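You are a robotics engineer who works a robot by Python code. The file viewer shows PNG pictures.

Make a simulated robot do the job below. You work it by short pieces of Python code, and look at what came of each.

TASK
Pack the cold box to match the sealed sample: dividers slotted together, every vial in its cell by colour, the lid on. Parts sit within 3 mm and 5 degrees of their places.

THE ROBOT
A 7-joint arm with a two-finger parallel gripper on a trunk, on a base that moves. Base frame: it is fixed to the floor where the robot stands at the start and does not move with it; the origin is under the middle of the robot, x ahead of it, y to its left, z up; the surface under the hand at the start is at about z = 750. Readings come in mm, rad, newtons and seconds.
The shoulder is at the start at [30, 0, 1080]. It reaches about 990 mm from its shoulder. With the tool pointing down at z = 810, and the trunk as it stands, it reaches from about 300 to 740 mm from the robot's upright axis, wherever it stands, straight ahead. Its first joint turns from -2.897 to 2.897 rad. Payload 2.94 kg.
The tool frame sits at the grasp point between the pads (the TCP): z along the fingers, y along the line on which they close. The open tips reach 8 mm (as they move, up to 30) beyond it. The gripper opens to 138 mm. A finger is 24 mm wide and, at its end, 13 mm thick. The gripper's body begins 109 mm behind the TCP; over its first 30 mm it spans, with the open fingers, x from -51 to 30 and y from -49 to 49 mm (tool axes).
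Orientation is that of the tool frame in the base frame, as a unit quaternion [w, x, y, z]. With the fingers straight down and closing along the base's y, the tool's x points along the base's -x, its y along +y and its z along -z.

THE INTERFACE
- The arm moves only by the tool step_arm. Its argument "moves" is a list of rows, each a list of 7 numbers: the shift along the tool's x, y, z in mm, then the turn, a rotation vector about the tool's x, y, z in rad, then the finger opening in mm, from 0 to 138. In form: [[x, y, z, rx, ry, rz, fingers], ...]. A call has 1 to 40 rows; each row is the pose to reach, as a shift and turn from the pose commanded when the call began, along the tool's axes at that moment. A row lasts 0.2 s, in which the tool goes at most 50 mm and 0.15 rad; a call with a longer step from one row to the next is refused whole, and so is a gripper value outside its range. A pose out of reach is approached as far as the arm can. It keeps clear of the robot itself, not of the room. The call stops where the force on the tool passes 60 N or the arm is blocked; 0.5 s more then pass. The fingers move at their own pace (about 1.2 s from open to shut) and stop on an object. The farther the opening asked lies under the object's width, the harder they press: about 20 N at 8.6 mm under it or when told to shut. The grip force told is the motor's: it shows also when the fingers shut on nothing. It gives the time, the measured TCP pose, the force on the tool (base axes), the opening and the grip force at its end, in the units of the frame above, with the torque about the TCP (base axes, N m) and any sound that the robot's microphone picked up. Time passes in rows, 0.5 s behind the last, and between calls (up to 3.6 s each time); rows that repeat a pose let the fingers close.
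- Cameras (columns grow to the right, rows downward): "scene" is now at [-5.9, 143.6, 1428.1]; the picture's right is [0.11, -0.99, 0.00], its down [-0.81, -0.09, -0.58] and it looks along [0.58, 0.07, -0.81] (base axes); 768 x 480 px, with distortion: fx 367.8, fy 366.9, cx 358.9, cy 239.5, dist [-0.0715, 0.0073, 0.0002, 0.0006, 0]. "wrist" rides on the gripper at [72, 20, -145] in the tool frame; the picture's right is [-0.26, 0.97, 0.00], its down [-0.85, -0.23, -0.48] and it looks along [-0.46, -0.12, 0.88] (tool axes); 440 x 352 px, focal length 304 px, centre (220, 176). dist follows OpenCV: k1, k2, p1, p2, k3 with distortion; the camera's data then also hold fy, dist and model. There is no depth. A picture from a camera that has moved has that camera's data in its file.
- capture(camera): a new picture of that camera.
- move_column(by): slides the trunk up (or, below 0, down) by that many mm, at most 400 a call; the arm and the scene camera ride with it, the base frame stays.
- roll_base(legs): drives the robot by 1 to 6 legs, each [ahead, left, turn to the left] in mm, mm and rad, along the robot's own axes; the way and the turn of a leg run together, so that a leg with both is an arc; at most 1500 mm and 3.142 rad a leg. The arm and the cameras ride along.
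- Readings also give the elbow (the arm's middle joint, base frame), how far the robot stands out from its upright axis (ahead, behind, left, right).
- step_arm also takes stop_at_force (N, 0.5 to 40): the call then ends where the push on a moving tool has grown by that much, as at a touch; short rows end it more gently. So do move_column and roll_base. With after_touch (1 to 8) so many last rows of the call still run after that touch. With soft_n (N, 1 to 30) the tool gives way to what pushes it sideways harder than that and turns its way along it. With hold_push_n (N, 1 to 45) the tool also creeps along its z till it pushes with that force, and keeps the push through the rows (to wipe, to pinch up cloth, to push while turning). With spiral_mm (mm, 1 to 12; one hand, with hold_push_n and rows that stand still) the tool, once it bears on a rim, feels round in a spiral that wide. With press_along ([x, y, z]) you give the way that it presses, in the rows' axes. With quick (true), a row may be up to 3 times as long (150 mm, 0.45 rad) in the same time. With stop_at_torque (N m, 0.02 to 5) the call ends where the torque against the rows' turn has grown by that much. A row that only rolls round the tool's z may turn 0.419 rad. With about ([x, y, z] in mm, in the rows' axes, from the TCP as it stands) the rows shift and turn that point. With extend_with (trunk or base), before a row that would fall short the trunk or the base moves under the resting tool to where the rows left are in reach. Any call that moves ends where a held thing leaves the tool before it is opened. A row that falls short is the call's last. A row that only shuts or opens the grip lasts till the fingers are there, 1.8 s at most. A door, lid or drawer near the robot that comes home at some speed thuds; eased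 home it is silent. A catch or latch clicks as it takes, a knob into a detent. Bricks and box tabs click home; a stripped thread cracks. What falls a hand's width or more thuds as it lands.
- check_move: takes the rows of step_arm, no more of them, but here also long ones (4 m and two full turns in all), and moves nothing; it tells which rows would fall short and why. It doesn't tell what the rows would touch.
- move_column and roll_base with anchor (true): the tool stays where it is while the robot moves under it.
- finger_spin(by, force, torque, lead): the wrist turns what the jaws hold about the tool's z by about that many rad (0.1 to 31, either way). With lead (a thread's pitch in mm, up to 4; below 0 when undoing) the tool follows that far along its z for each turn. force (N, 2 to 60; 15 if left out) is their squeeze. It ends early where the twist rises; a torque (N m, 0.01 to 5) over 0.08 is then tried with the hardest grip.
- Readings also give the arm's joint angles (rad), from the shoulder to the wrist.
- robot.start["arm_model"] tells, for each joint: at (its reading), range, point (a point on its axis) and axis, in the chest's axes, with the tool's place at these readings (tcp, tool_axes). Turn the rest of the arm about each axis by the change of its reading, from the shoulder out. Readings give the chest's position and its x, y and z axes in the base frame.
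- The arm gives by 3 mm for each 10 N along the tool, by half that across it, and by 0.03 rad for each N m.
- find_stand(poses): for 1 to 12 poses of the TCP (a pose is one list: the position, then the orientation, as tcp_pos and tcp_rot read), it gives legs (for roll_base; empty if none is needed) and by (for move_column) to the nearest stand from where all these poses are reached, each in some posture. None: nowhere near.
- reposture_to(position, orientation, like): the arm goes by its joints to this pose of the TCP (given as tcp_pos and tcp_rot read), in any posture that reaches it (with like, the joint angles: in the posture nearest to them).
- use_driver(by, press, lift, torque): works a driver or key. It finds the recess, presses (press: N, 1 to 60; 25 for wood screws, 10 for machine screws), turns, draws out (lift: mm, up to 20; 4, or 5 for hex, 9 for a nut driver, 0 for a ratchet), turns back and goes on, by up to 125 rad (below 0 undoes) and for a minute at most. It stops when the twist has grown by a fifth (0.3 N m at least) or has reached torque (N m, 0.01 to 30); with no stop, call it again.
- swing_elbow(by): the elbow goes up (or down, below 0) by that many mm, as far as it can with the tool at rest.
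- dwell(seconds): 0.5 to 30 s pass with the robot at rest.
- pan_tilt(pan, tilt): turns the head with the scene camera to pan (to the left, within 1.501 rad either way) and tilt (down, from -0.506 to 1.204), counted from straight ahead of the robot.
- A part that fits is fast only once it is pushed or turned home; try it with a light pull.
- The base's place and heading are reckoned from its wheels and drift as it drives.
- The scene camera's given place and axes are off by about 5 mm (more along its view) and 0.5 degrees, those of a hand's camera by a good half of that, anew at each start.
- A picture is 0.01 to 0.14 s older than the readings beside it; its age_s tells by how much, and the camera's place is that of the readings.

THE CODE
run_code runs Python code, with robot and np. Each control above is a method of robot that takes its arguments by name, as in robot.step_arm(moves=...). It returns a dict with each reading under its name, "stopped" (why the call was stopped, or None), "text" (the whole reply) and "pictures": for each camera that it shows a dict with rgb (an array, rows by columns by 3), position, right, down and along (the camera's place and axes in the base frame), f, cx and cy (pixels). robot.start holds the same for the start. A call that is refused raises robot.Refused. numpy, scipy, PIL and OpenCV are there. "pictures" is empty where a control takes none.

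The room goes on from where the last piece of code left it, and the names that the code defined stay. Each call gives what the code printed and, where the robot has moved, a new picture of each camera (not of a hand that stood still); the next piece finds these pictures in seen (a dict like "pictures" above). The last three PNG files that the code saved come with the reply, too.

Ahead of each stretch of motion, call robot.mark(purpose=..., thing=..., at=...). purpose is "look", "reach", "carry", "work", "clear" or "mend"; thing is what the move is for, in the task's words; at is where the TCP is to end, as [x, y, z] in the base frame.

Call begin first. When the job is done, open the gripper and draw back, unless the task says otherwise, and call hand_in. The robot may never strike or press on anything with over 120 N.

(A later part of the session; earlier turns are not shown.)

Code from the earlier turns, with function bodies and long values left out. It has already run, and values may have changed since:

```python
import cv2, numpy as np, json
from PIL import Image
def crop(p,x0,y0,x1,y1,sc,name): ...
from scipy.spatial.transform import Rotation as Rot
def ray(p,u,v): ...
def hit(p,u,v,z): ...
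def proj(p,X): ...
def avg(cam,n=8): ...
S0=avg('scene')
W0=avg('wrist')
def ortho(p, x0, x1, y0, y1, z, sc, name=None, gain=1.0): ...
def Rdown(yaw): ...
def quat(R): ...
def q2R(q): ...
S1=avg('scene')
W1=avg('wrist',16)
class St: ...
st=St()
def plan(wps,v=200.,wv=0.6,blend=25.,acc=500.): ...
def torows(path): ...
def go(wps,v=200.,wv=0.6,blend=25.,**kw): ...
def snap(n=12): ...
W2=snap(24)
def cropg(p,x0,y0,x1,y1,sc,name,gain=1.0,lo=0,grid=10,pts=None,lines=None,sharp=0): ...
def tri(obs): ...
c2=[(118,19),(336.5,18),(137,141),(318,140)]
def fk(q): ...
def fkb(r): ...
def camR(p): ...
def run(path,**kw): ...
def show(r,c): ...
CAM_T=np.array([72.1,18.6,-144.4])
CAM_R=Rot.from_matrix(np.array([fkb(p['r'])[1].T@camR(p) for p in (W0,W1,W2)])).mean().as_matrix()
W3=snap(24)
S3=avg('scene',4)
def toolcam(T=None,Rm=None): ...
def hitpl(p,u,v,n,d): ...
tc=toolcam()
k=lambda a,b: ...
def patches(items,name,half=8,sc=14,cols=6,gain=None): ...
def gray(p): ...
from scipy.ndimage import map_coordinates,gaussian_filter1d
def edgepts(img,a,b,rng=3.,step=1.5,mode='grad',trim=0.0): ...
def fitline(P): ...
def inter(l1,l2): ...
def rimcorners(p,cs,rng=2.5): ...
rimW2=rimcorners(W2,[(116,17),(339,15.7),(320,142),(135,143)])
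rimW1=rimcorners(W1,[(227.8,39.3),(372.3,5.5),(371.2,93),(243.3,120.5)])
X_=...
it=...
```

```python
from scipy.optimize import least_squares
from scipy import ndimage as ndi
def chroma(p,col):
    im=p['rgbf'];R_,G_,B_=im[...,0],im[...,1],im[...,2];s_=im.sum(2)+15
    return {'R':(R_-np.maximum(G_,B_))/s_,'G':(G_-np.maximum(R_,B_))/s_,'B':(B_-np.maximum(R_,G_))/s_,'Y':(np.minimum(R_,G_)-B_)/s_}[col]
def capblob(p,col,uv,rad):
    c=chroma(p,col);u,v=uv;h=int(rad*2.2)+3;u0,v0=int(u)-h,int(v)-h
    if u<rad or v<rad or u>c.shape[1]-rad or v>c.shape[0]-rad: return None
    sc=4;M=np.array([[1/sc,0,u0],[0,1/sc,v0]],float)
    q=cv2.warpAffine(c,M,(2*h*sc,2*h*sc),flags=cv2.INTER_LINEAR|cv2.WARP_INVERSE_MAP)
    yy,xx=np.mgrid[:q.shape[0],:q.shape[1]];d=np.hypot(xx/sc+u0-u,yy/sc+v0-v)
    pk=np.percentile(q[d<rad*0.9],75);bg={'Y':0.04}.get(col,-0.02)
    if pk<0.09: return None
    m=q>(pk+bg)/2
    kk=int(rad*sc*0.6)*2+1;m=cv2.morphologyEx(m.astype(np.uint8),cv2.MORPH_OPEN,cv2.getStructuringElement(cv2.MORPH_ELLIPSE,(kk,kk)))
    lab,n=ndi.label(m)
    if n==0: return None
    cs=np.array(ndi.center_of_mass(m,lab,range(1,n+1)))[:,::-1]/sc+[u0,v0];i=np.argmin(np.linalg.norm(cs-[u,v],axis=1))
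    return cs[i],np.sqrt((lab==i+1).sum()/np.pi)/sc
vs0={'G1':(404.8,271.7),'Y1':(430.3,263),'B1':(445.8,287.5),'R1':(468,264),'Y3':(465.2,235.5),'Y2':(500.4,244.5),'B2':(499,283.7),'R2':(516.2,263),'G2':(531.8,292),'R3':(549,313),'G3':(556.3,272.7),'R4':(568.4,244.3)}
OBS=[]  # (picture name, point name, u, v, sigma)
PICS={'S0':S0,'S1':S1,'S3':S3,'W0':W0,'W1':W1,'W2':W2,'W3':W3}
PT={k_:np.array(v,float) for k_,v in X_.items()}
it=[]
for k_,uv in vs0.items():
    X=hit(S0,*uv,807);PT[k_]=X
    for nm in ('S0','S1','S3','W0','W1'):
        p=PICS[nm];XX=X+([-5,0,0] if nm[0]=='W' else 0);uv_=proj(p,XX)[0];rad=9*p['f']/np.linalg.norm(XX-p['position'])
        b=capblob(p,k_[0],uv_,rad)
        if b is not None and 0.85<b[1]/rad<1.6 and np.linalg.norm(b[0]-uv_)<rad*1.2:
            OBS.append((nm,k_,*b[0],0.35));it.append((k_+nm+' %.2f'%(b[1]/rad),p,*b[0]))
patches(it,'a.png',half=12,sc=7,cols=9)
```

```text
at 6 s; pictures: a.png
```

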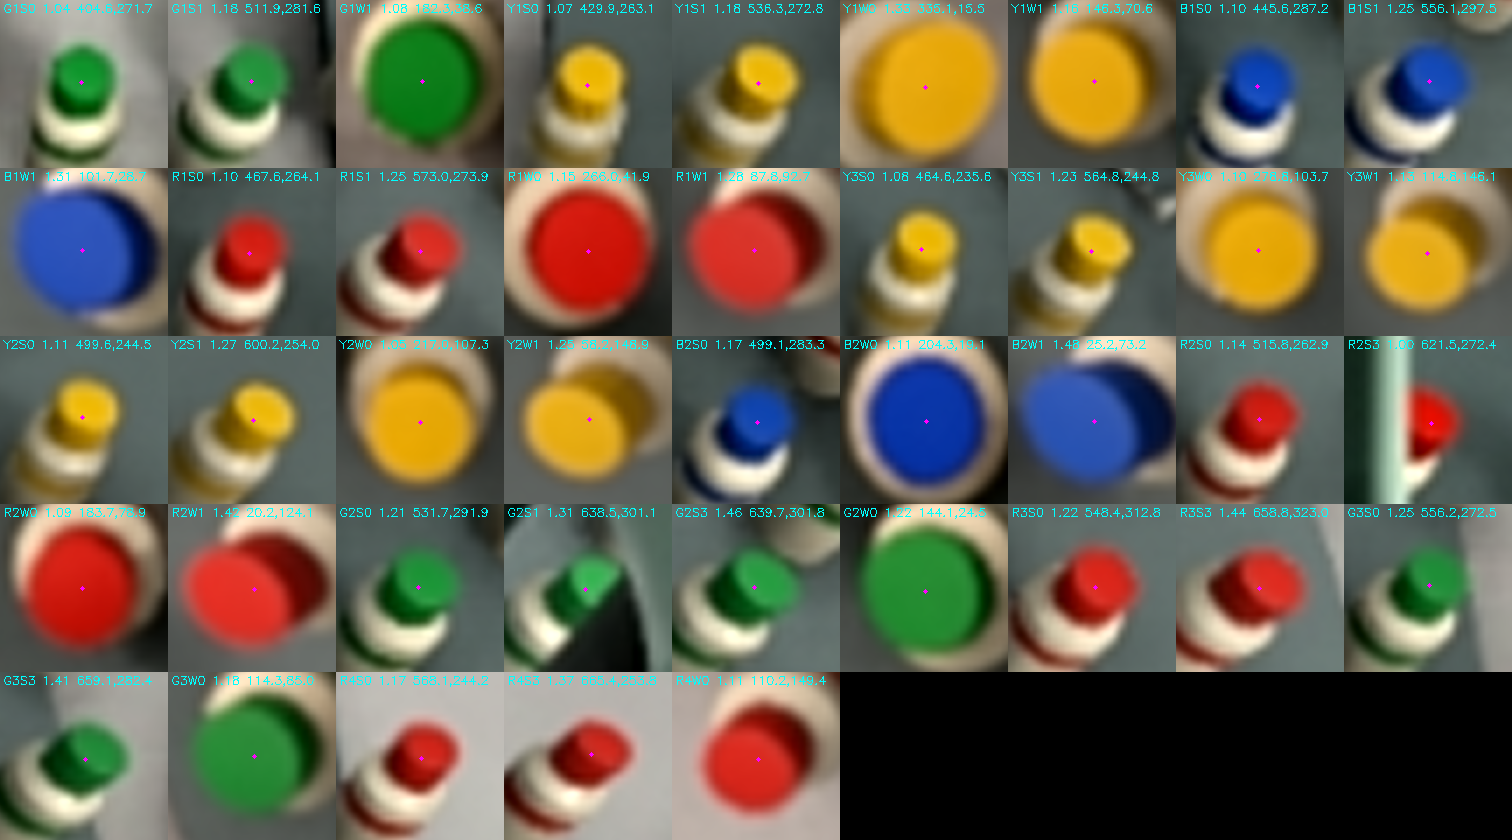

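```python
OBS=[o for o in OBS if (o[0],o[1]) not in (('S3','R2'),('S1','G2'))]
man={'mA':{'S0':(290.0,187.2),'S1':(376.3,194.0),'W3':(95.3,126.7),'W2':(372.8,222.0)},'mB':{'S0':(181.8,175.6),'S1':(260.9,180.7),'W3':(276.5,292)},
'mC':{'S0':(127.3,268.9),'S1':(218.7,278.1)},'mD':{'S0':(255.2,288.7),'S1':(357.3,298.8)},
'cA':{'S0':(384.3,186.7),'S1':(469.4,193.6),'W1':(270.5,199.4),'W2':(177,248.6)},'cB':{'S0':(299.8,177.3),'S1':(382.4,183.6),'W2':(355.6,246.7),'W3':(60,142.6)},
'vA':{'S0':(428,203.5),'S1':(516,211.8),'W0':(333.5,162.3),'W1':(197.9,193)},'vB':{'S0':(551.7,218.6),'S1':(638.4,227.3),'W0':(145.5,198.2)},'vC':{'S0':(421.1,312.9),'S1':(527.7,323.2)}}
for k_,d in man.items():
    for nm,uv in d.items(): OBS.append((nm,k_,*uv,0.5))
rim3=[hit(W2,*c,794) for c in rimW2]
for i in range(4):
    PT['rim%d'%i]=rim3[i];OBS.append(('W2','rim%d'%i,*rimW2[i],0.25));OBS.append(('W1','rim%d'%i,*rimW1[i],0.25))
it=[]
for nm in('S0','S1'):
    p=PICS[nm];g0=proj(p,np.array(rim3)+[4.5,0,0]);cs=rimcorners(p,g0,1.8);cs=rimcorners(p,cs,1.3)
    for i in range(4): OBS.append((nm,'rim%d'%i,*cs[i],0.35));it.append((nm,p,*cs[i]))
PT['dot1']=np.array([452,124,755.]);PT['dot2']=np.array([592,180,752.])
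OBS+=[('W1','dot1',226.3,96.2,.5),('W0','dot1',386.3,53.6,.5),('W1','dot2',282.7,173.5,.5),('W2','dot2',196.3,218.5,.5)]
for w,p,pts in ((138.2,W1,[(283,518),(338,617),(1047,323),(1053,448)]),(120.1,W2,[(343,487),(391,583),(981,322),(988,441)]),(89.9,W3,[(425,450),(467,544),(884,334),(892,443)])):
    for q in pts: it.append((str(w),p,*k(*q)))
patches(it,'a.png',half=8,sc=16,cols=4)
```

```text
at 6 s; pictures: a.png
```

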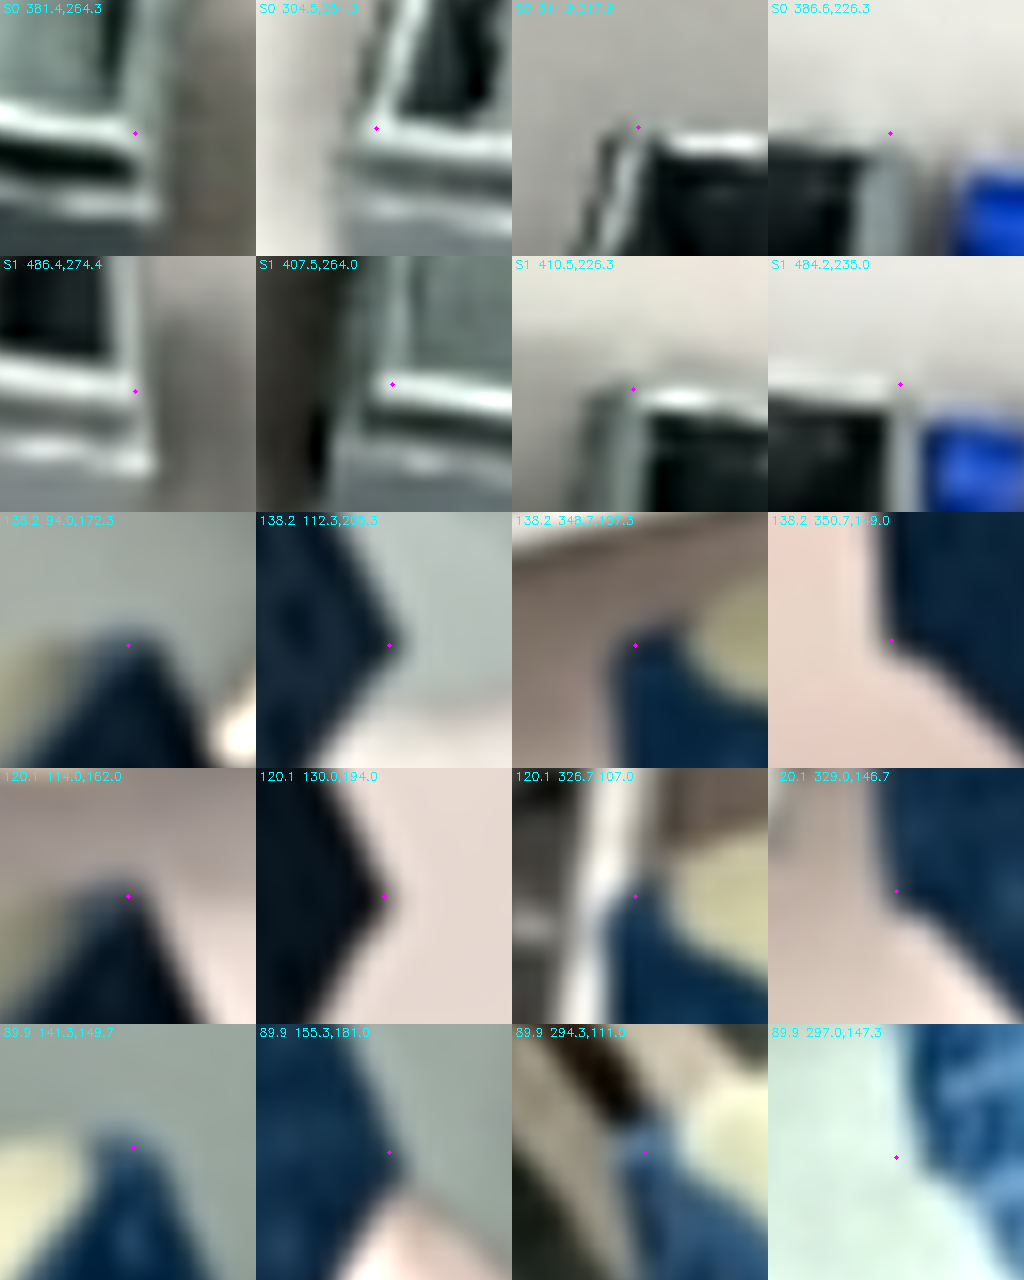

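```python
OBS=[(o[0],o[1],o[2],o[3]+(0.5 if (o[1] in('rim2','rim3') and o[0][0]=='S') else 0),o[4]) for o in OBS]
FING={138.2:[(95.7,171.3),(113.5,205.3),(346.8,107.8),(349.8,149.7)],120.1:[(115,160.7),(131,194),(324.6,107.5),(328,147.8)],89.9:[(142,148.6),(156.6,181.8),(292.3,111),(298.6,148.3)]}
def mk(p,pos,Rm):
    q=dict(p);q['position']=pos;q['right'],q['down'],q['along']=Rm[:,0],Rm[:,1],Rm[:,2];return q
def orth(M):
    u,s_,vt=np.linalg.svd(M);return u@vt
def rv(v): return Rot.from_rotvec(v).as_matrix()
GROUP=[(['G1','R4'],0.3),(['Y1','B1','R1','Y3','Y2','B2','R2','G2','R3','G3'],0.7),(['rim0','rim1','rim2','rim3'],0.15),(['mA','mB','mC','mD','vA','vB','vC'],0.4),(['cA','cB'],0.3),(['dot1','dot2'],0.3)]
EXTRA=[]
def BA(verbose=True):
    wn=[n for n in PICS if n[0]=='W'];pn=list(PT);fw=list(FING)
    def unpack(x):
        o={};i=0
        for nm,n in (('he',6),('sc',6),('base',3),('fp',2),('fz',len(fw)),('w',6*len(wn)),('pt',3*len(pn))):
            o[nm]=x[i:i+n];i+=n
        o['w']=o['w'].reshape(-1,6);o['pt']=o['pt'].reshape(-1,3);return o
    def cams(o):
        C={}
        for n,p in PICS.items():
            src=S1 if (n[0]=='S' and n!='S0') else p
            Rm=orth(camR(src));pos=np.array(src['position'],float);c=o['he'] if n[0]=='W' else o['sc']
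            pos=pos+Rm@c[:3];Rm=Rm@rv(c[3:]*1e-3)
            if n[0]=='W':
                d=o['w'][wn.index(n)];pos=pos+d[:3];Rm=rv(d[3:]*1e-3)@Rm
            if n in('S0','W0'):
                Rb=rv([0,0,o['base'][2]*1e-3]);pos=Rb@pos+[o['base'][0],o['base'][1],0];Rm=Rb@Rm
            C[n]=mk(p,pos,Rm)
        return C
    def res(x):
        o=unpack(x);C=cams(o);R_=[];P_=dict(zip(pn,o['pt']))
        for n in PICS:
            ob=[b for b in OBS if b[0]==n]
            if ob:
                uv=proj(C[n],[P_[b[1]] for b in ob]);R_.append(((uv-[[b[2],b[3]] for b in ob])/np.array([[b[4]] for b in ob])).ravel())
        tc=toolcam(CAM_T+CAM_R@o['he'][:3],CAM_R@rv(o['he'][3:]*1e-3))
        for w,z in zip(fw,o['fz']):
            h=w/2+o['fp'][1];a=12+o['fp'][0]
            uv=proj(tc,[[a,-h,z],[-a,-h,z],[a,h,z],[-a,h,z]]);ob=np.array(FING[w],float);e=(uv-ob)/0.6;R_.append(np.nan_to_num(e).ravel())
        R_+=[o['he'][:3]/3,o['he'][3:]/5,o['sc'][:3]/6,o['sc'][3:]/9,o['base']/[3,3,5],o['fp']/0.4,[(o['fz'][0]-8)/1.0],(o['w']/[.7,.7,.7,2,2,2]).ravel()]
        for g,sg in GROUP:
            z=np.array([P_[n][2] for n in g]);R_.append((z-z.mean())/sg)
        for f in EXTRA: R_.append(f(P_))
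        return np.concatenate(R_)
    x0=np.r_[np.zeros(17),[8 if w>130 else 25 for w in fw],np.zeros(6*len(wn)),np.array([PT[n] for n in pn]).ravel()]
    s_=least_squares(res,x0,loss='soft_l1',f_scale=1.5,x_scale=1.0);o=unpack(s_.x);C=cams(o)
    sd=unpack(np.sqrt(np.diag(np.linalg.pinv(s_.jac.T@s_.jac))))
    for n,X in zip(pn,o['pt']): PT[n]=X.copy()
    HE=(CAM_T+CAM_R@o['he'][:3],CAM_R@rv(o['he'][3:]*1e-3))
    if verbose:
        print('cost',s_.cost,'n',len(s_.fun),'par',len(x0))
        for k_ in('he','sc','base','fp','fz'): print(k_,np.round(o[k_],2),'+-',np.round(sd[k_],2))
        print('cam in tool',np.round(HE[0],2))
        for n,d in zip(wn,o['w']): print(n,np.round(d,2))
        print({n:np.round(PT[n],1).tolist() for n in pn})
    return o,C,HE
o_,C,HE=BA()
```

```text
cost 28.400855845992382 n 267 par 125
he [-0.27  0.42  2.26 -5.29  4.73 -2.37] +- [0.55 0.7  1.22 3.06 2.78 1.45]
sc [-2.19 -3.91 -6.49 -7.7   0.61  0.44] +- [1.8  2.76 2.25 3.4  2.01 1.9 ]
base [ 0.66 -1.32  0.22] +- [0.55 1.06 1.1 ]
fp [-0.1   0.13] +- [0.13 0.34]
fz [ 8.   16.33 24.47] +- [0.96 1.07 1.13]
cam in tool [  70.77   17.96 -142.61]
W0 [ 0.1  -0.17 -0.27 -1.48  0.36  0.92]
W1 [-0.3   0.16 -0.14  1.23 -0.52 -0.46]
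W2 [ 0.15  0.07  0.38  0.61 -0.32  0.07]
W3 [ 0.05 -0.09 -0.05 -0.1   0.05 -0.2 ]
{'mA': [605.7, 386.2, 756.9], 'mB': [617.3, 683.1, 756.9], 'mC': [329.9, 695.0, 756.9], 'mD': [317.9, 397.6, 756.9], 'cA': [635.5, 154.5, 756.2], 'cB': [644.1, 372.7, 756.2], 'vA': [592.4, 44.4, 756.9], 'vB': [580.1, -252.7, 756.9], 'vC': [303.4, 56.2, 756.9], 'G1': [369.5, 95.8, 801.0], 'Y1': [390.6, 46.6, 807.0], 'B1': [338.6, 16.3, 807.4], 'R1': [396.7, -28.8, 807.2], 'Y3': [467.8, -26.5, 806.9], 'Y2': [452.9, -99.0, 806.7], 'B2': [358.4, -87.6, 807.5], 'R2': [410.9, -127.6, 806.8], 'G2': [346.9, -150.6, 807.2], 'R3': [305.5, -175.7, 807.1], 'G3': [396.7, -207.5, 806.8], 'R4': [473.2, -250.0, 801.2], 'rim0': [383.8, 144.1, 794.4], 'rim1': [389.7, 302.8, 794.4], 'rim2': [486.5, 299.7, 794.3], 'rim3': [480.7, 140.5, 794.4], 'dot1': [456.7, 125.2, 750.2], 'dot2': [595.9, 181.3, 750.2]}
at 6 s; pictures: none, as the robot has not moved
```

```python
def t2(lab,*obs):
    X,e=tri([(C[n],u,v) for n,u,v in obs]);print(lab,np.round(X,1),[q.tolist() for q in e]);return X
t2('w1 top -y',('W3',214.3,136),('S1',339.6,208));t2('w1 top +y',('W3',311,242),('S1',275.3,201));t2('w1 bot -y',('W3',215.3,124),('S1',339.6,218.2))
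t2('w1 tab -y',('W3',263,195),('S1',310.5,202.2));t2('w1 tab +y',('W3',275.3,207.5),('S1',302.2,201.2))
t2('w2 top -y',('W3',173,170.5),('S1',343.6,192.5));t2('w2 top +y',('W3',271.5,265.5),('S1',281.2,185.3));t2('w2 bot -y',('W3',178,155),('S1',343.6,202.5))
t2('w2 tab -y',('W3',220.5,223.7),('S1',315.6,186.2));t2('w2 tab +y',('W3',233.3,235.2),('S1',307.2,185.5))
t2('w2 slot1 bottom',('W3',197,183.6),('S1',331.3,196.5))
for lab,uv in {'k1':[(308.2,228.3),(349.3,233.5),(324.3,227.8),(332.8,229),(349.2,242.2)],'k2':[(301.3,251),(344.5,256.8),(318,250.5),(327,252),(344.3,265)],'k3':[(251.6,220.6),(291.2,226.3),(266.3,220.3),(274.7,221.2),(293,234.8)],'k4':[(243,242.5),(283.5,248.3),(258.3,242.3),(267,243.8),(286,256.8)]}.items():
    print(lab,[np.round(hit(C['S1'],*q,z)[:2],1).tolist() for q,z in zip(uv,(792,792,802,802,757))])
```

```text
w1 top -y [518.5 460.7 795.9] [[0.7, 1.2], [0.5, 0.2]]
w1 top +y [526.2 614.  790.9] [[0.0, 0.6], [0.1, 0.2]]
w1 bot -y [520.  462.8 756.7] [[0.5, 0.8], [0.4, 0.1]]
w1 tab -y [523.1 528.9 801.9] [[0.1, 0.3], [0.1, 0.1]]
w1 tab +y [523.8 548.  801.5] [[0.1, 0.8], [0.2, 0.3]]
w2 top -y [568.  459.3 794.2] [[0.3, 0.6], [0.2, 0.1]]
w2 top +y [576.8 612.5 790.5] [[-0.0, 0.6], [0.1, 0.2]]
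w2 bot -y [569.4 460.8 756.6] [[0.3, 0.5], [0.2, 0.1]]
w2 tab -y [572.8 526.5 802.2] [[0.0, 0.4], [0.1, 0.1]]
w2 tab +y [574.8 547.1 799.6] [[0.0, 0.8], [0.2, 0.3]]
w2 slot1 bottom [571.5 490.8 772.5] [[0.1, 0.1], [0.0, 0.0]]
k1 [[456.9, 522.2], [453.5, 431.0], [455.1, 485.4], [454.1, 466.6], [454.7, 432.2]]
k2 [[396.7, 524.9], [393.2, 432.9], [395.7, 488.2], [394.3, 469.1], [394.3, 434.7]]
k3 [[463.2, 652.6], [457.9, 560.5], [460.5, 615.7], [460.2, 596.6], [459.9, 562.2]]
k4 [[403.1, 654.0], [398.9, 563.7], [401.1, 617.1], [399.6, 597.8], [399.7, 564.4]]
at 6 s; pictures: none, as the robot has not moved
```

```python
def camc(p):
    o=o_['he'];Rm=orth(camR(p));return mk(p,np.array(p['position'])+Rm@o[:3],Rm@rv(o[3:]*1e-3))
def tcpc(p):
    q=camc(p);Rt=camR(q)@HE[1].T;return q['position']-Rt@HE[0],Rt
r=go([([522.7,532,850],Rdown(87.6),28)],v=170,wv=0.6)
W4=snap(24);S4=avg('scene',4)
print(tcpc(W4)[0])
_=cropg(W4,0,0,440,352,3,'a.png',1.6,0,grid=20)
```

```text
t 8.0 cmd [522.7 532.  850. ] tcp-cmd [ 1.3  4.9 -2. ] [-0.32  0.33 -0.35] fk-cmd [ 1.4  4.1 -2.2] [-0.23  0.21 -0.29] cam-cmd [ 0.2  5.3 -1.5] [-0.35  0.15 -0.24]
   F [0.6, -0.8, -0.2] T [-0.01, -0.03, 0.0] w 28.2 ff 0.0 stopped None chest z 1079.2 q [-0.365, 0.86, 0.349, 1.363, -0.319, 0.979, -0.738]
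[522.81999374 536.2897175  848.0139224 ]
at 8 s; pictures: scene, wrist, a.png
```

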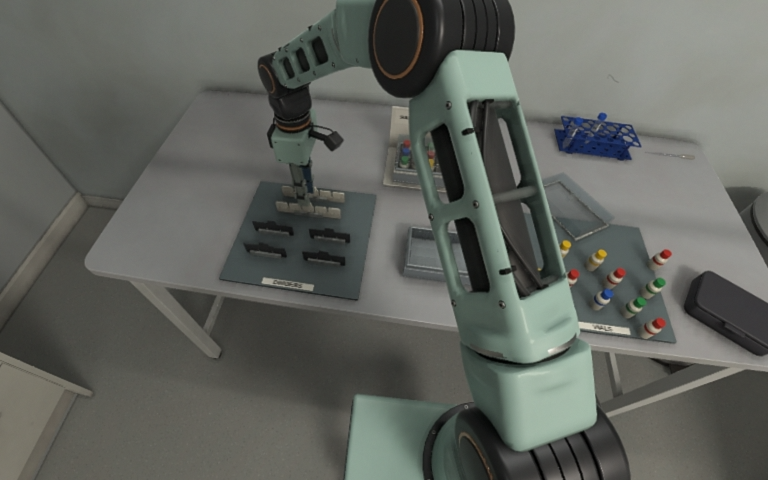

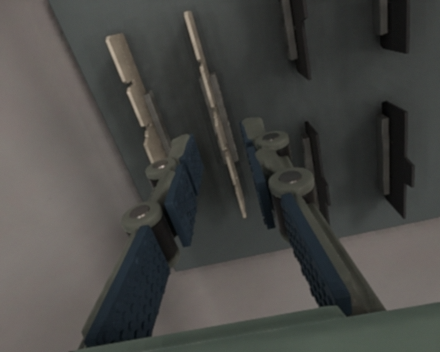

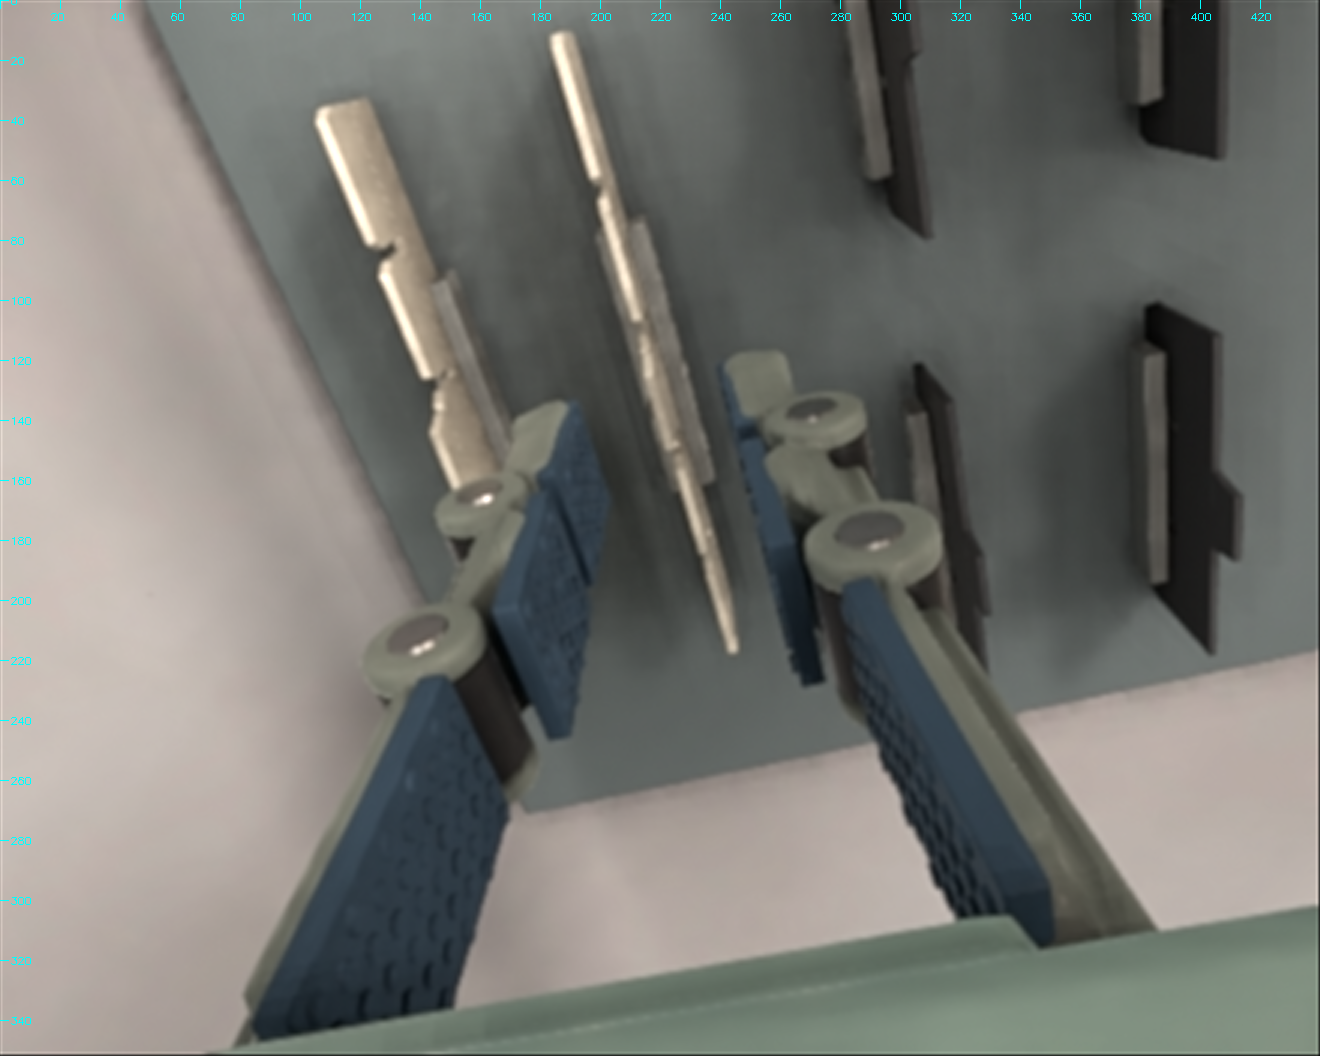

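```python
_=cropg(W4,165,0,245,120,9,'a.png',1.5,20,sharp=0.6)
_=cropg(W4,180,105,260,225,9,'b.png',1.5,20,sharp=0.6)
_=cropg(W4,95,25,185,175,7,'c.png',1.5,20,sharp=0.6)
```

```text
at 8 s; pictures: a.png, b.png, c.png
```

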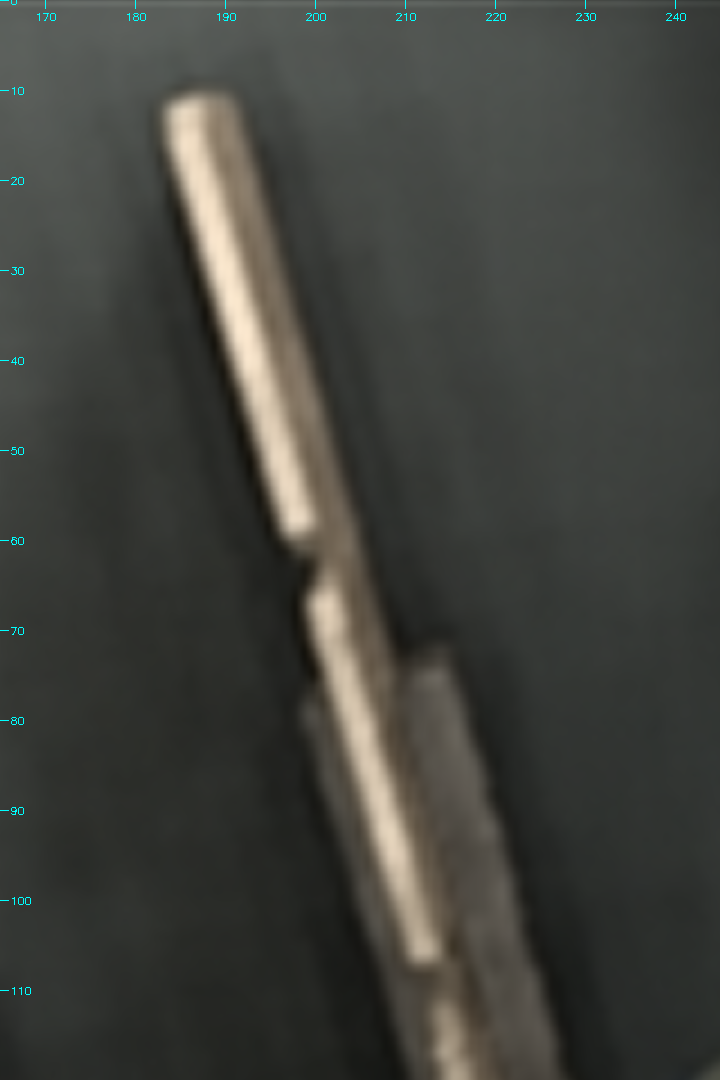

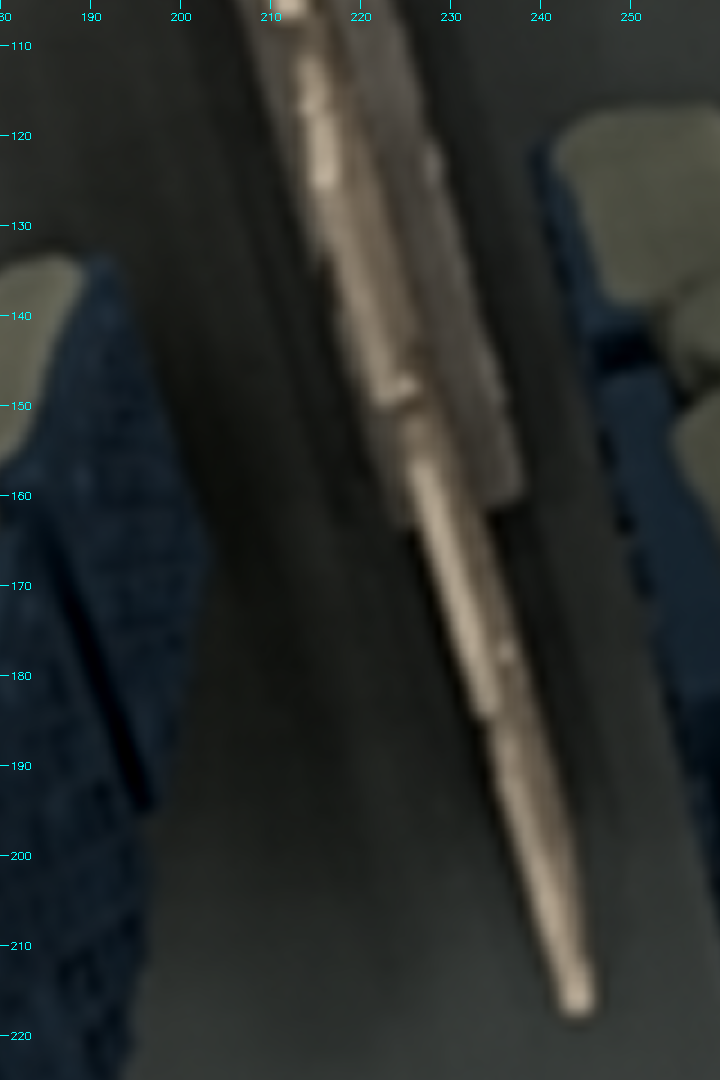

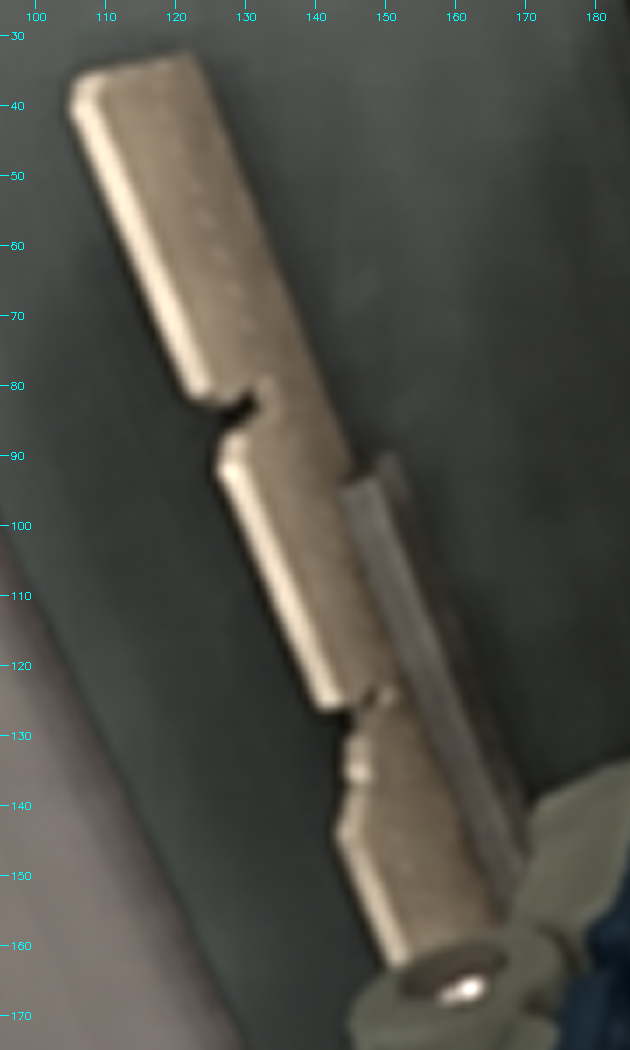

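```python
c4=camc(W4);P4,R4=tcpc(W4);g=gray(W4)
def tot(X): return (np.atleast_2d(X)-P4)@R4
for lab,a,b,z in (('top left a',(184,15),(195.5,57),792.5),('top left b',(226.5,162),(241.5,213),792.5),('bot right a',(191.8,13),(208,70),756.7),('bot right b',(234.2,165),(242.5,195),756.7)):
    E=edgepts(g,a,b,2.0);X=np.array([hit(c4,*e,z) for e in E]);print(lab,np.round(X.mean(0),2),np.round(tot(X).mean(0),2),np.round(X[:,0].std(),2))
for lab,uv,z in (('near end',(185.5,10.8),791),('near end bot',(190,10.1),757),('far end',(244,217.7),792.5),('slot1 edge',(198,59.8),792.5),('slot2 edge',(212.3,107.2),792.5),('tab far',(223,150.2),801.5),('tab near',(216,125.5),801.5),('slot 4 edge',(234,184.6),792.5)):
    X=hit(c4,*uv,z);print(lab,np.round(X,1),np.round(tot(X),1))
PICS['W4']=W4
C['W4']=c4
for lab,ob in {'w1 slot1 edge':[('W3',233.7,159.3),('W4',198,59.8)],'w1 slot2 edge':[('W3',255.3,182.6),('W4',212.3,107.2)],'w1 far':[('W3',311,242),('W4',244,217.7)],'w1 tabfar':[('W3',275,207.6),('W4',223,150.2)],'w2 s1':[('W3',193.2,191),('W4',123.7,81.8)],'w2 s2':[('W3',214.3,211.2),('W4',142,126.3)],'w2 bot':[('W3',178,155),('W4',122,32.3)],'w2 tab near':[('W3',220.5,223.7),('W4',144.3,144)],'w2 slotbottom':[('W3',197.2,183.6),('W4',132.7,80.3)]}.items(): t2(lab,*ob)
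print(np.round(R4,4))
```

```text
top left a [522.16 474.3  792.5 ] [61.61 -2.33 55.89] 0.29
top left b [526.45 582.7  792.5 ] [-46.87  -1.62  55.22] 0.52
bot right a [520.32 480.95 756.7 ] [54.83 -0.27 91.65] 0.43
bot right b [524.82 596.77 756.7 ] [-61.07   0.57  90.94] 0.39
near end [520. 461. 791.] [[74.9 -0.8 57.5]]
near end bot [520.  460.5 757. ] [[75.3 -0.9 91.5]]
far end [526.7 612.1 792.5] [[-76.2  -0.5  55. ]]
slot1 edge [521.9 488.3 792.5] [[47.7 -1.4 55.8]]
slot2 edge [522.8 519.  792.5] [[16.9 -0.9 55.6]]
tab far [524.2 546.9 801.5] [[-11.   -1.   46.4]]
tab near [523.3 528.8 801.5] [[ 7.1 -0.9 46.6]]
slot 4 edge [525.7 580.2 792.5] [[-44.3  -1.   55.2]]
w1 slot1 edge [522.  488.5 790.6] [[-0.1, 0.0], [0.1, 0.0]]
w1 slot2 edge [522.8 519.2 791.7] [[-0.1, 0.0], [0.1, 0.0]]
w1 far [527.2 616.7 786.7] [[-0.4, -0.1], [0.4, 0.3]]
w1 tabfar [524.1 547.5 800.5] [[-0.3, -0.0], [0.4, 0.2]]
w2 s1 [571.  486.5 792.3] [[-0.4, 0.2], [0.6, 0.0]]
w2 s2 [573.3 517.8 789.8] [[-0.2, 0.1], [0.4, 0.0]]
w2 bot [568.6 459.3 759.5] [[-0.5, 0.2], [0.9, 0.1]]
w2 tab near [573.2 526.7 801. ] [[-0.1, 0.0], [0.1, 0.0]]
w2 slotbottom [570.  489.1 776.6] [[-0.6, 0.2], [0.9, 0.1]]
[[-0.0461 -0.9989 -0.0026]
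 [-0.9989  0.0461 -0.0061]
 [ 0.0062  0.0024 -1.    ]]
at 8 s; pictures: none, as the robot has not moved
```

```python
tc=toolcam(*HE)
for lab,uv,x in (('Ln',(193.2,133.0),12),('Lf',(203.9,166.5),-12),('Rn',(239.2,121.3),12)):
    print(lab,np.round(hitpl(tc,*uv,[1,0,0],x),2),np.round(hitpl(tc,*uv,[0,0,1],29.7),2))
ls=[proj(tc,[[12,s_*14.1,29.7],[-12,s_*14.1,29.7],[-12,s_*14.1,0],[12,s_*14.1,0],[12,s_*14.1,29.7]]) for s_ in(-1,1)]
_=cropg(W4,160,105,280,215,10,'a.png',2.5,10,lines=ls)
```

```text
Ln [ 12.   -13.62  29.15] [ 11.81 -13.73  29.7 ]
Lf [-12.   -14.09  30.74] [-11.5 -13.9  29.7]
Rn [12.   14.63 28.97] [11.75 14.62 29.7 ]
at 8 s; pictures: a.png
```

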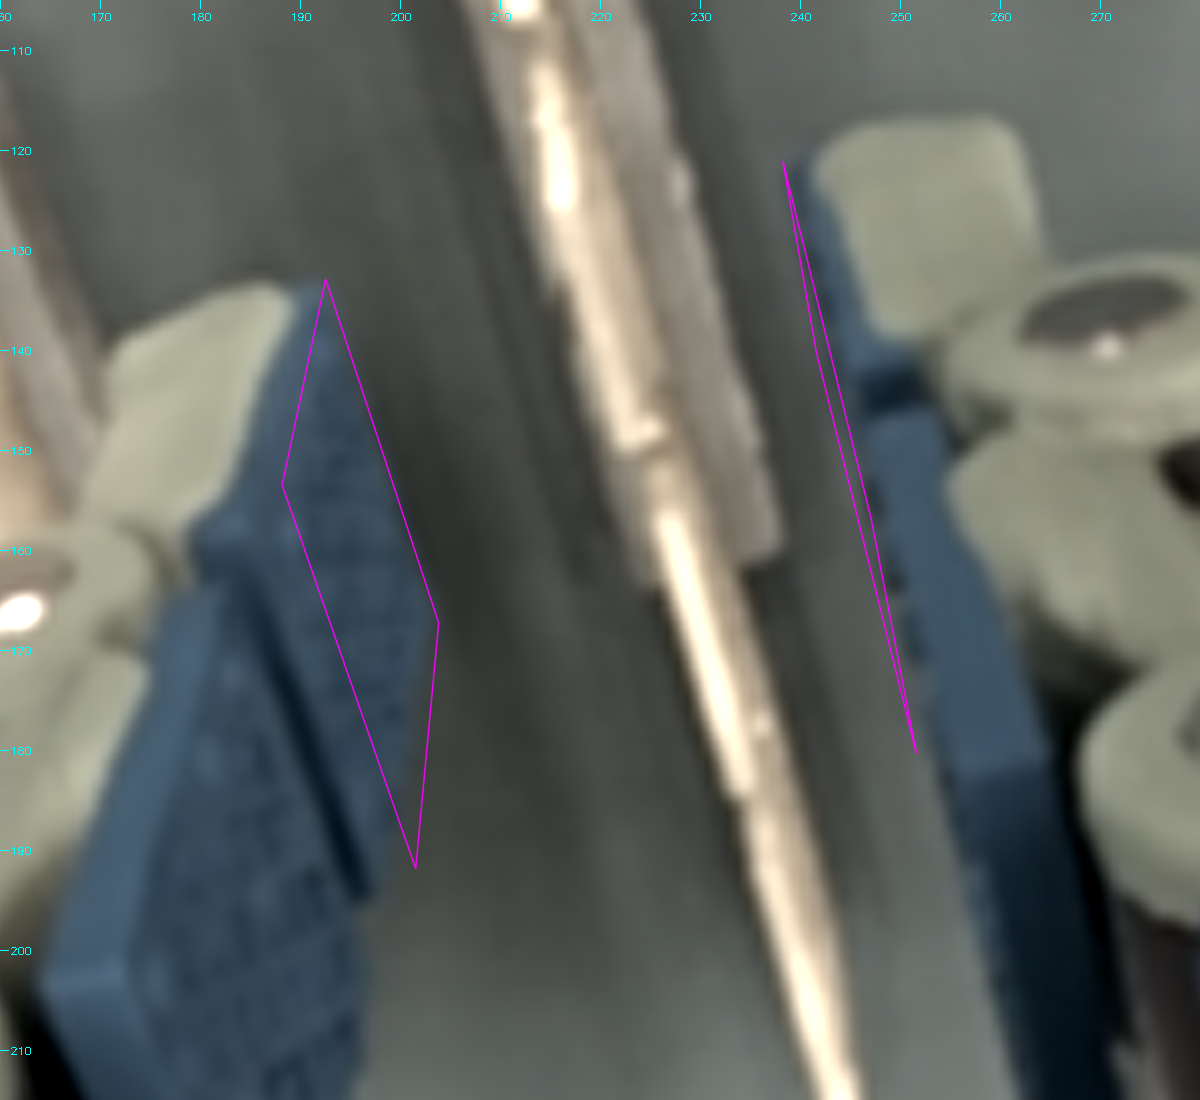

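```python
HE=(HE[0]-np.array([0,0.45,0]),HE[1])   # finger mid-plane is tool y = 0
def setoff(p=None):
    """offset between commanded and measured pose, from the last still picture"""
    if p is None: p=robot.capture(camera='wrist')['pictures']['wrist']
    P,R=tcpc(p);st.dP=P-st.P;st.dR=R@st.R.T;return P,R
def cm(P,R,w,*a): return (np.array(P,float)-st.dP,st.dR.T@R,w,*a)
print(setoff(W4)[0],st.dP)
robot.mark(purpose="reach",thing="long divider",at=[523.6,537.6,814])
path=plan([cm([523.6,537.6,814],Rdown(87.75),14)],v=70)
path+=[(path[-1][0],path[-1][1],0.0)]*2
r=run(path)
W5=snap(24);print(setoff(W5)[0])
_=cropg(W5,120,0,320,260,4.5,'a.png',1.6,0,grid=20)
```

```text
[522.37047323 536.31045812 848.0149865 ] [-0.32952677  4.31045812 -1.9850135 ]
t 9.5 cmd [523.9 533.3 816. ] tcp-cmd [ 2.3  3.6 -1. ] [-0.03 -0.02 -0.26] fk-cmd [ 1.6  3.8 -1. ] [-0.05  0.01 -0.16] cam-cmd [ 0.2  3.7 -0.8] [-0.09  0.02 -0.23]
   F [-0.2, -0.7, 0.2] T [0.0, 0.0, 0.0] w 1.8 ff 16.9 stopped None chest z 1079.2 q [-0.368, 0.909, 0.339, 1.375, -0.335, 0.909, -0.738]
    mean force [-0.18, 0.01, -0.24]
[523.89208855 536.67427047 815.06686542]
at 10 s; pictures: scene, wrist, a.png
```

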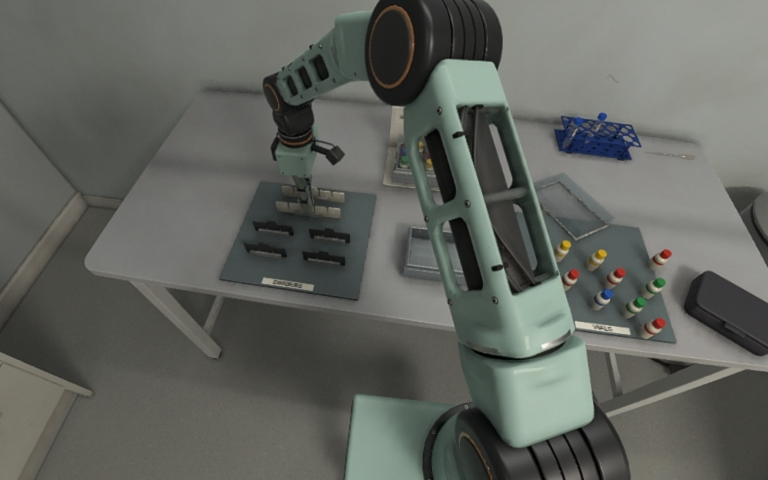

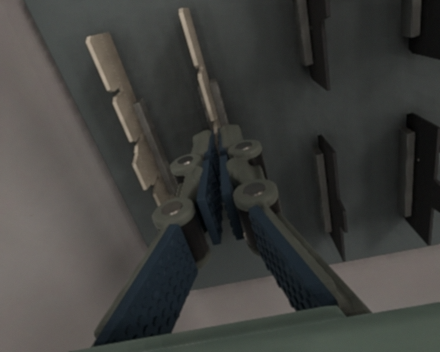

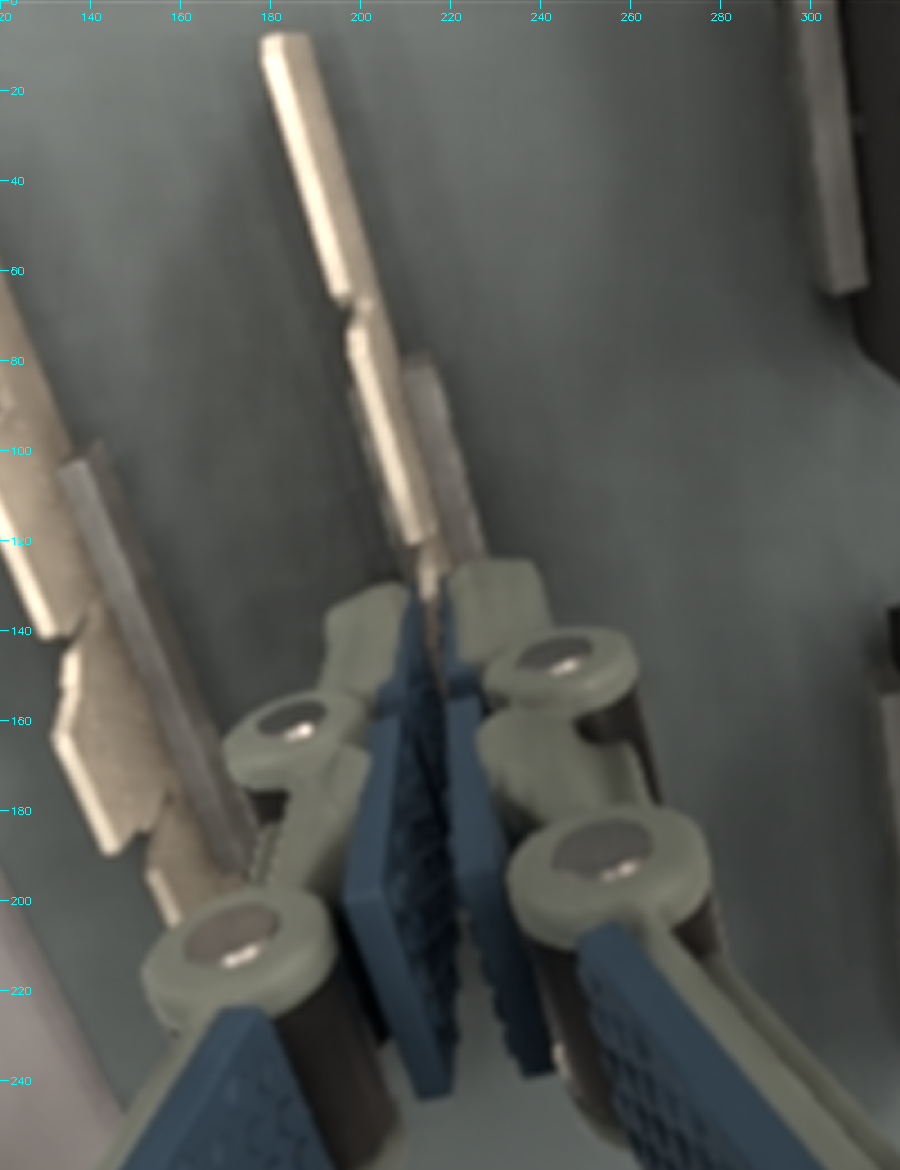

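```python
rim=np.array([PT['rim%d'%i] for i in range(4)]);BC=rim.mean(0);BY=-2.08
def Rz(d): return Rot.from_euler('z',d,degrees=True).as_matrix()
def tob(X): return (np.atleast_2d(X)-[BC[0],BC[1],0])@Rz(BY)
def frb(X): return np.atleast_2d(X)@Rz(BY).T+[BC[0],BC[1],0]
print(BC,np.round(tob(rim),2))
for lab,ob in {'floor -y far':[('W1',244,110),('W2',147,127.3)],'floor +y far':[('W1',358,86),('W2',306.5,126.3)],'ribA':[('W1',356.8,33.3),('W2',314.7,54.5)],'ribB':[('W1',356.8,38),('W2',314,61.2)],'ribC':[('W1',356.8,59.7),('W2',309.5,91)],'ribD':[('W1',356.8,64),('W2',309,96.8)],'ribtop':[('W1',366.5,68),('W2',319.7,108.7)],'rib far':[('W1',332.3,90.5),('W2',272,125)]}.items():
    X,e=tri([(C[n],u,v) for n,u,v in ob]);print(lab,np.round(tob(X),1),e)
for z in(753,755):
    print(z,'ribs -y',np.round(tob([hit(C['W2'],*q,z) for q in[(139,56),(139.7,62.5),(143.2,92.3),(143.8,98.3)]])[:,:2],1).tolist())
    print(z,'ribs +y',np.round(tob([hit(C['W2'],*q,z) for q in[(314.7,54.5),(314,61.2),(309.5,91),(309,96.8)]])[:,:2],1).tolist())
    print(z,'ribs far',np.round(tob([hit(C['W2'],*q,z) for q in[(175.4,125.7),(181.2,125.7),(207.5,125.5),(213.4,125.3),(239.8,125),(245.3,125),(272,125),(277.7,125)]])[:,:2],1).tolist())
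    print(z,'floor',np.round(tob([hit(C['W2'],*q,z) for q in[(147,127.3),(306.5,126.3),(133.2,21),(321,20)]])[:,:2],1).tolist())
print('inner rim',np.round(tob([hit(C['W2'],*q,794.4) for q in c2]),1).tolist())
print('rib tops',np.round(tob([hit(C['W2'],*q,788) for q in [(128.2,60),(129.7,70.7),(134.5,110),(319.7,108.7),(327.5,58.7)]]),1).tolist())
c5=camc(W5);P5,R5=tcpc(W5);g=gray(W5)
def tot(X,P=P5,R=R5): return (np.atleast_2d(X)-P)@R
for lab,a,b,z in (('top left a',(178.5,13),(193,62),792.5),('top left b',(197.5,80),(209,117),792.5),('bot right a',(189,11),(209.5,80),756.7)):
    E=edgepts(g,a,b,2.0);X=np.array([hit(c5,*e,z) for e in E]);T_=tot(X);print(lab,np.round(X.mean(0),2),np.round(T_.mean(0),2),np.round(np.degrees(np.polyfit(T_[:,0],T_[:,1],1)[0]),2))
_=cropg(W5,165,0,245,140,8,'a.png',1.5,20,sharp=0.6)
```

```text
[435.1762953  221.77292667 794.34643457] [[-48.57 -79.48 794.35]
 [-48.37  79.34 794.35]
 [ 48.48  79.75 794.33]
 [ 48.45 -79.6  794.35]]
floor -y far [[ 45.2 -75.7 762.5]] [array([0. , 0.1]), array([-0. , -0.2])]
floor +y far [[ 47.7  78.1 757.3]] [array([-0. , -0.1]), array([0. , 0.1])]
ribA [[-18.1  75.7 760.6]] [array([ 0., -0.]), array([-0.,  0.])]
ribB [[-12.3  76.5 758.3]] [array([ 0., -0.]), array([-0.,  0.])]
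ribC [[ 12.7  75.1 761.5]] [array([-0., -0.]), array([0. , 0.1])]
ribD [[ 18.8  76.3 758.4]] [array([-0., -0.]), array([0. , 0.1])]
ribtop [[ 21.3  78.8 783.3]] [array([0.6, 0.9]), array([-0.6, -1.5])]
rib far [[ 46.1  44.4 757.4]] [array([-0.1, -0.1]), array([0.1, 0.2])]
753 ribs -y [[-17.1, -77.0], [-11.7, -77.1], [14.6, -77.3], [20.2, -77.5]]
753 ribs +y [[-17.2, 77.9], [-11.6, 78.1], [14.7, 77.6], [20.1, 77.9]]
753 ribs far [[47.3, -49.9], [47.4, -44.2], [47.4, -18.3], [47.3, -12.5], [47.2, 13.4], [47.2, 18.9], [47.5, 45.1], [47.5, 50.8]]
753 floor [[48.7, -78.0], [49.1, 79.3], [-44.6, -78.1], [-44.2, 79.4]]
755 ribs -y [[-17.4, -76.5], [-12.0, -76.6], [14.1, -76.9], [19.6, -77.0]]
755 ribs +y [[-17.4, 77.3], [-11.9, 77.5], [14.2, 77.0], [19.6, 77.3]]
755 ribs far [[46.6, -49.6], [46.7, -43.9], [46.7, -18.3], [46.6, -12.5], [46.5, 13.3], [46.5, 18.7], [46.8, 44.8], [46.8, 50.4]]
755 floor [[48.0, -77.5], [48.4, 78.7], [-44.7, -77.6], [-44.3, 78.8]]
inner rim [[-47.1, -78.4, 794.4], [-46.6, 77.8, 794.4], [46.4, -77.8, 794.4], [46.9, 78.4, 794.4]]
rib tops [[-18.6, -77.2, 788.0], [-10.7, -77.2, 788.0], [21.0, -77.9, 788.0], [21.2, 77.9, 788.0], [-18.4, 78.0, 788.0]]
top left a [523.09 473.76 792.5 ] [63.   -1.6  22.29] -0.06
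top left b [524.16 504.66 792.5 ] [32.08 -1.47 22.43] -0.46
bot right a [521.04 481.85 756.7 ] [55.16  0.83 58.12] -0.18
at 10 s; pictures: a.png
```

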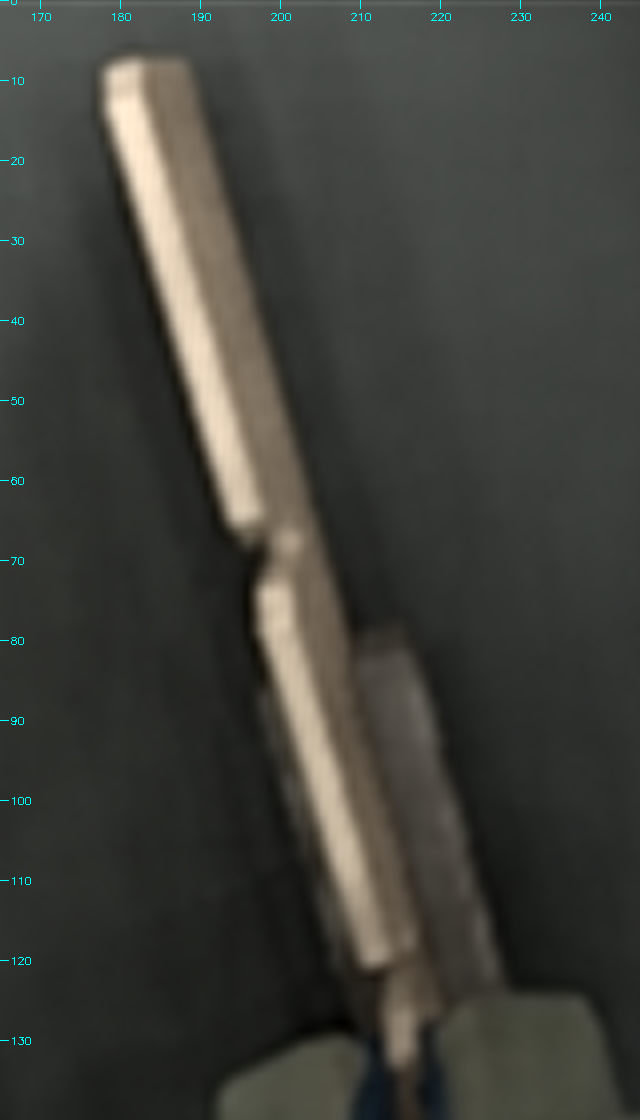

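```python
PITCH=31.4
tgt=frb([PITCH/2,-0.8,861])[0]
print(tgt,tcpc(W2)[0],tcpc(W3)[0])
robot.mark(purpose="carry",thing="long divider",at=[float(tgt[0]),float(tgt[1]),814])
P0=st.P+st.dP
mid=cm([P0[0],P0[1],880],Rdown(87.75),0,110)
st.dP=np.array([-0.3,1.0,0]);
r=go([mid,cm([tgt[0]+4,tgt[1]+18,880],Rdown(90+BY),0,200),cm(tgt,Rdown(90+BY),0,110)],blend=22)
W6=snap(24);print(setoff(W6)[0],st.dP)
_=cropg(W6,60,0,380,300,4,'a.png',1.6,0,grid=20)
```

```text
[450.83691504 220.40362424 861.        ] [454.93699092 215.04304077 895.85682572] [501.50797981 449.19698183 890.83575115]
t 12.8 cmd [451.1 219.4 861. ] tcp-cmd [ 0.7  2.4 -2.1] [0.15 0.09 0.23] fk-cmd [ 1.1  1.6 -1.5] [ 0.11  0.14 -0.04] cam-cmd [-0.2  1.7 -0.9] [0.05 0.07 0.11]
   F [0.9, -0.8, 0.5] T [0.0, 0.03, 0.02] w 1.8 ff 16.6 stopped None chest z 1079.2 q [0.278, 0.464, 0.351, 2.054, -0.246, 0.665, -1.3]
[450.19474285 221.28122586 860.16250755] [-0.94217219  1.87760163 -0.83749245]
at 13 s; pictures: scene, wrist, a.png
```

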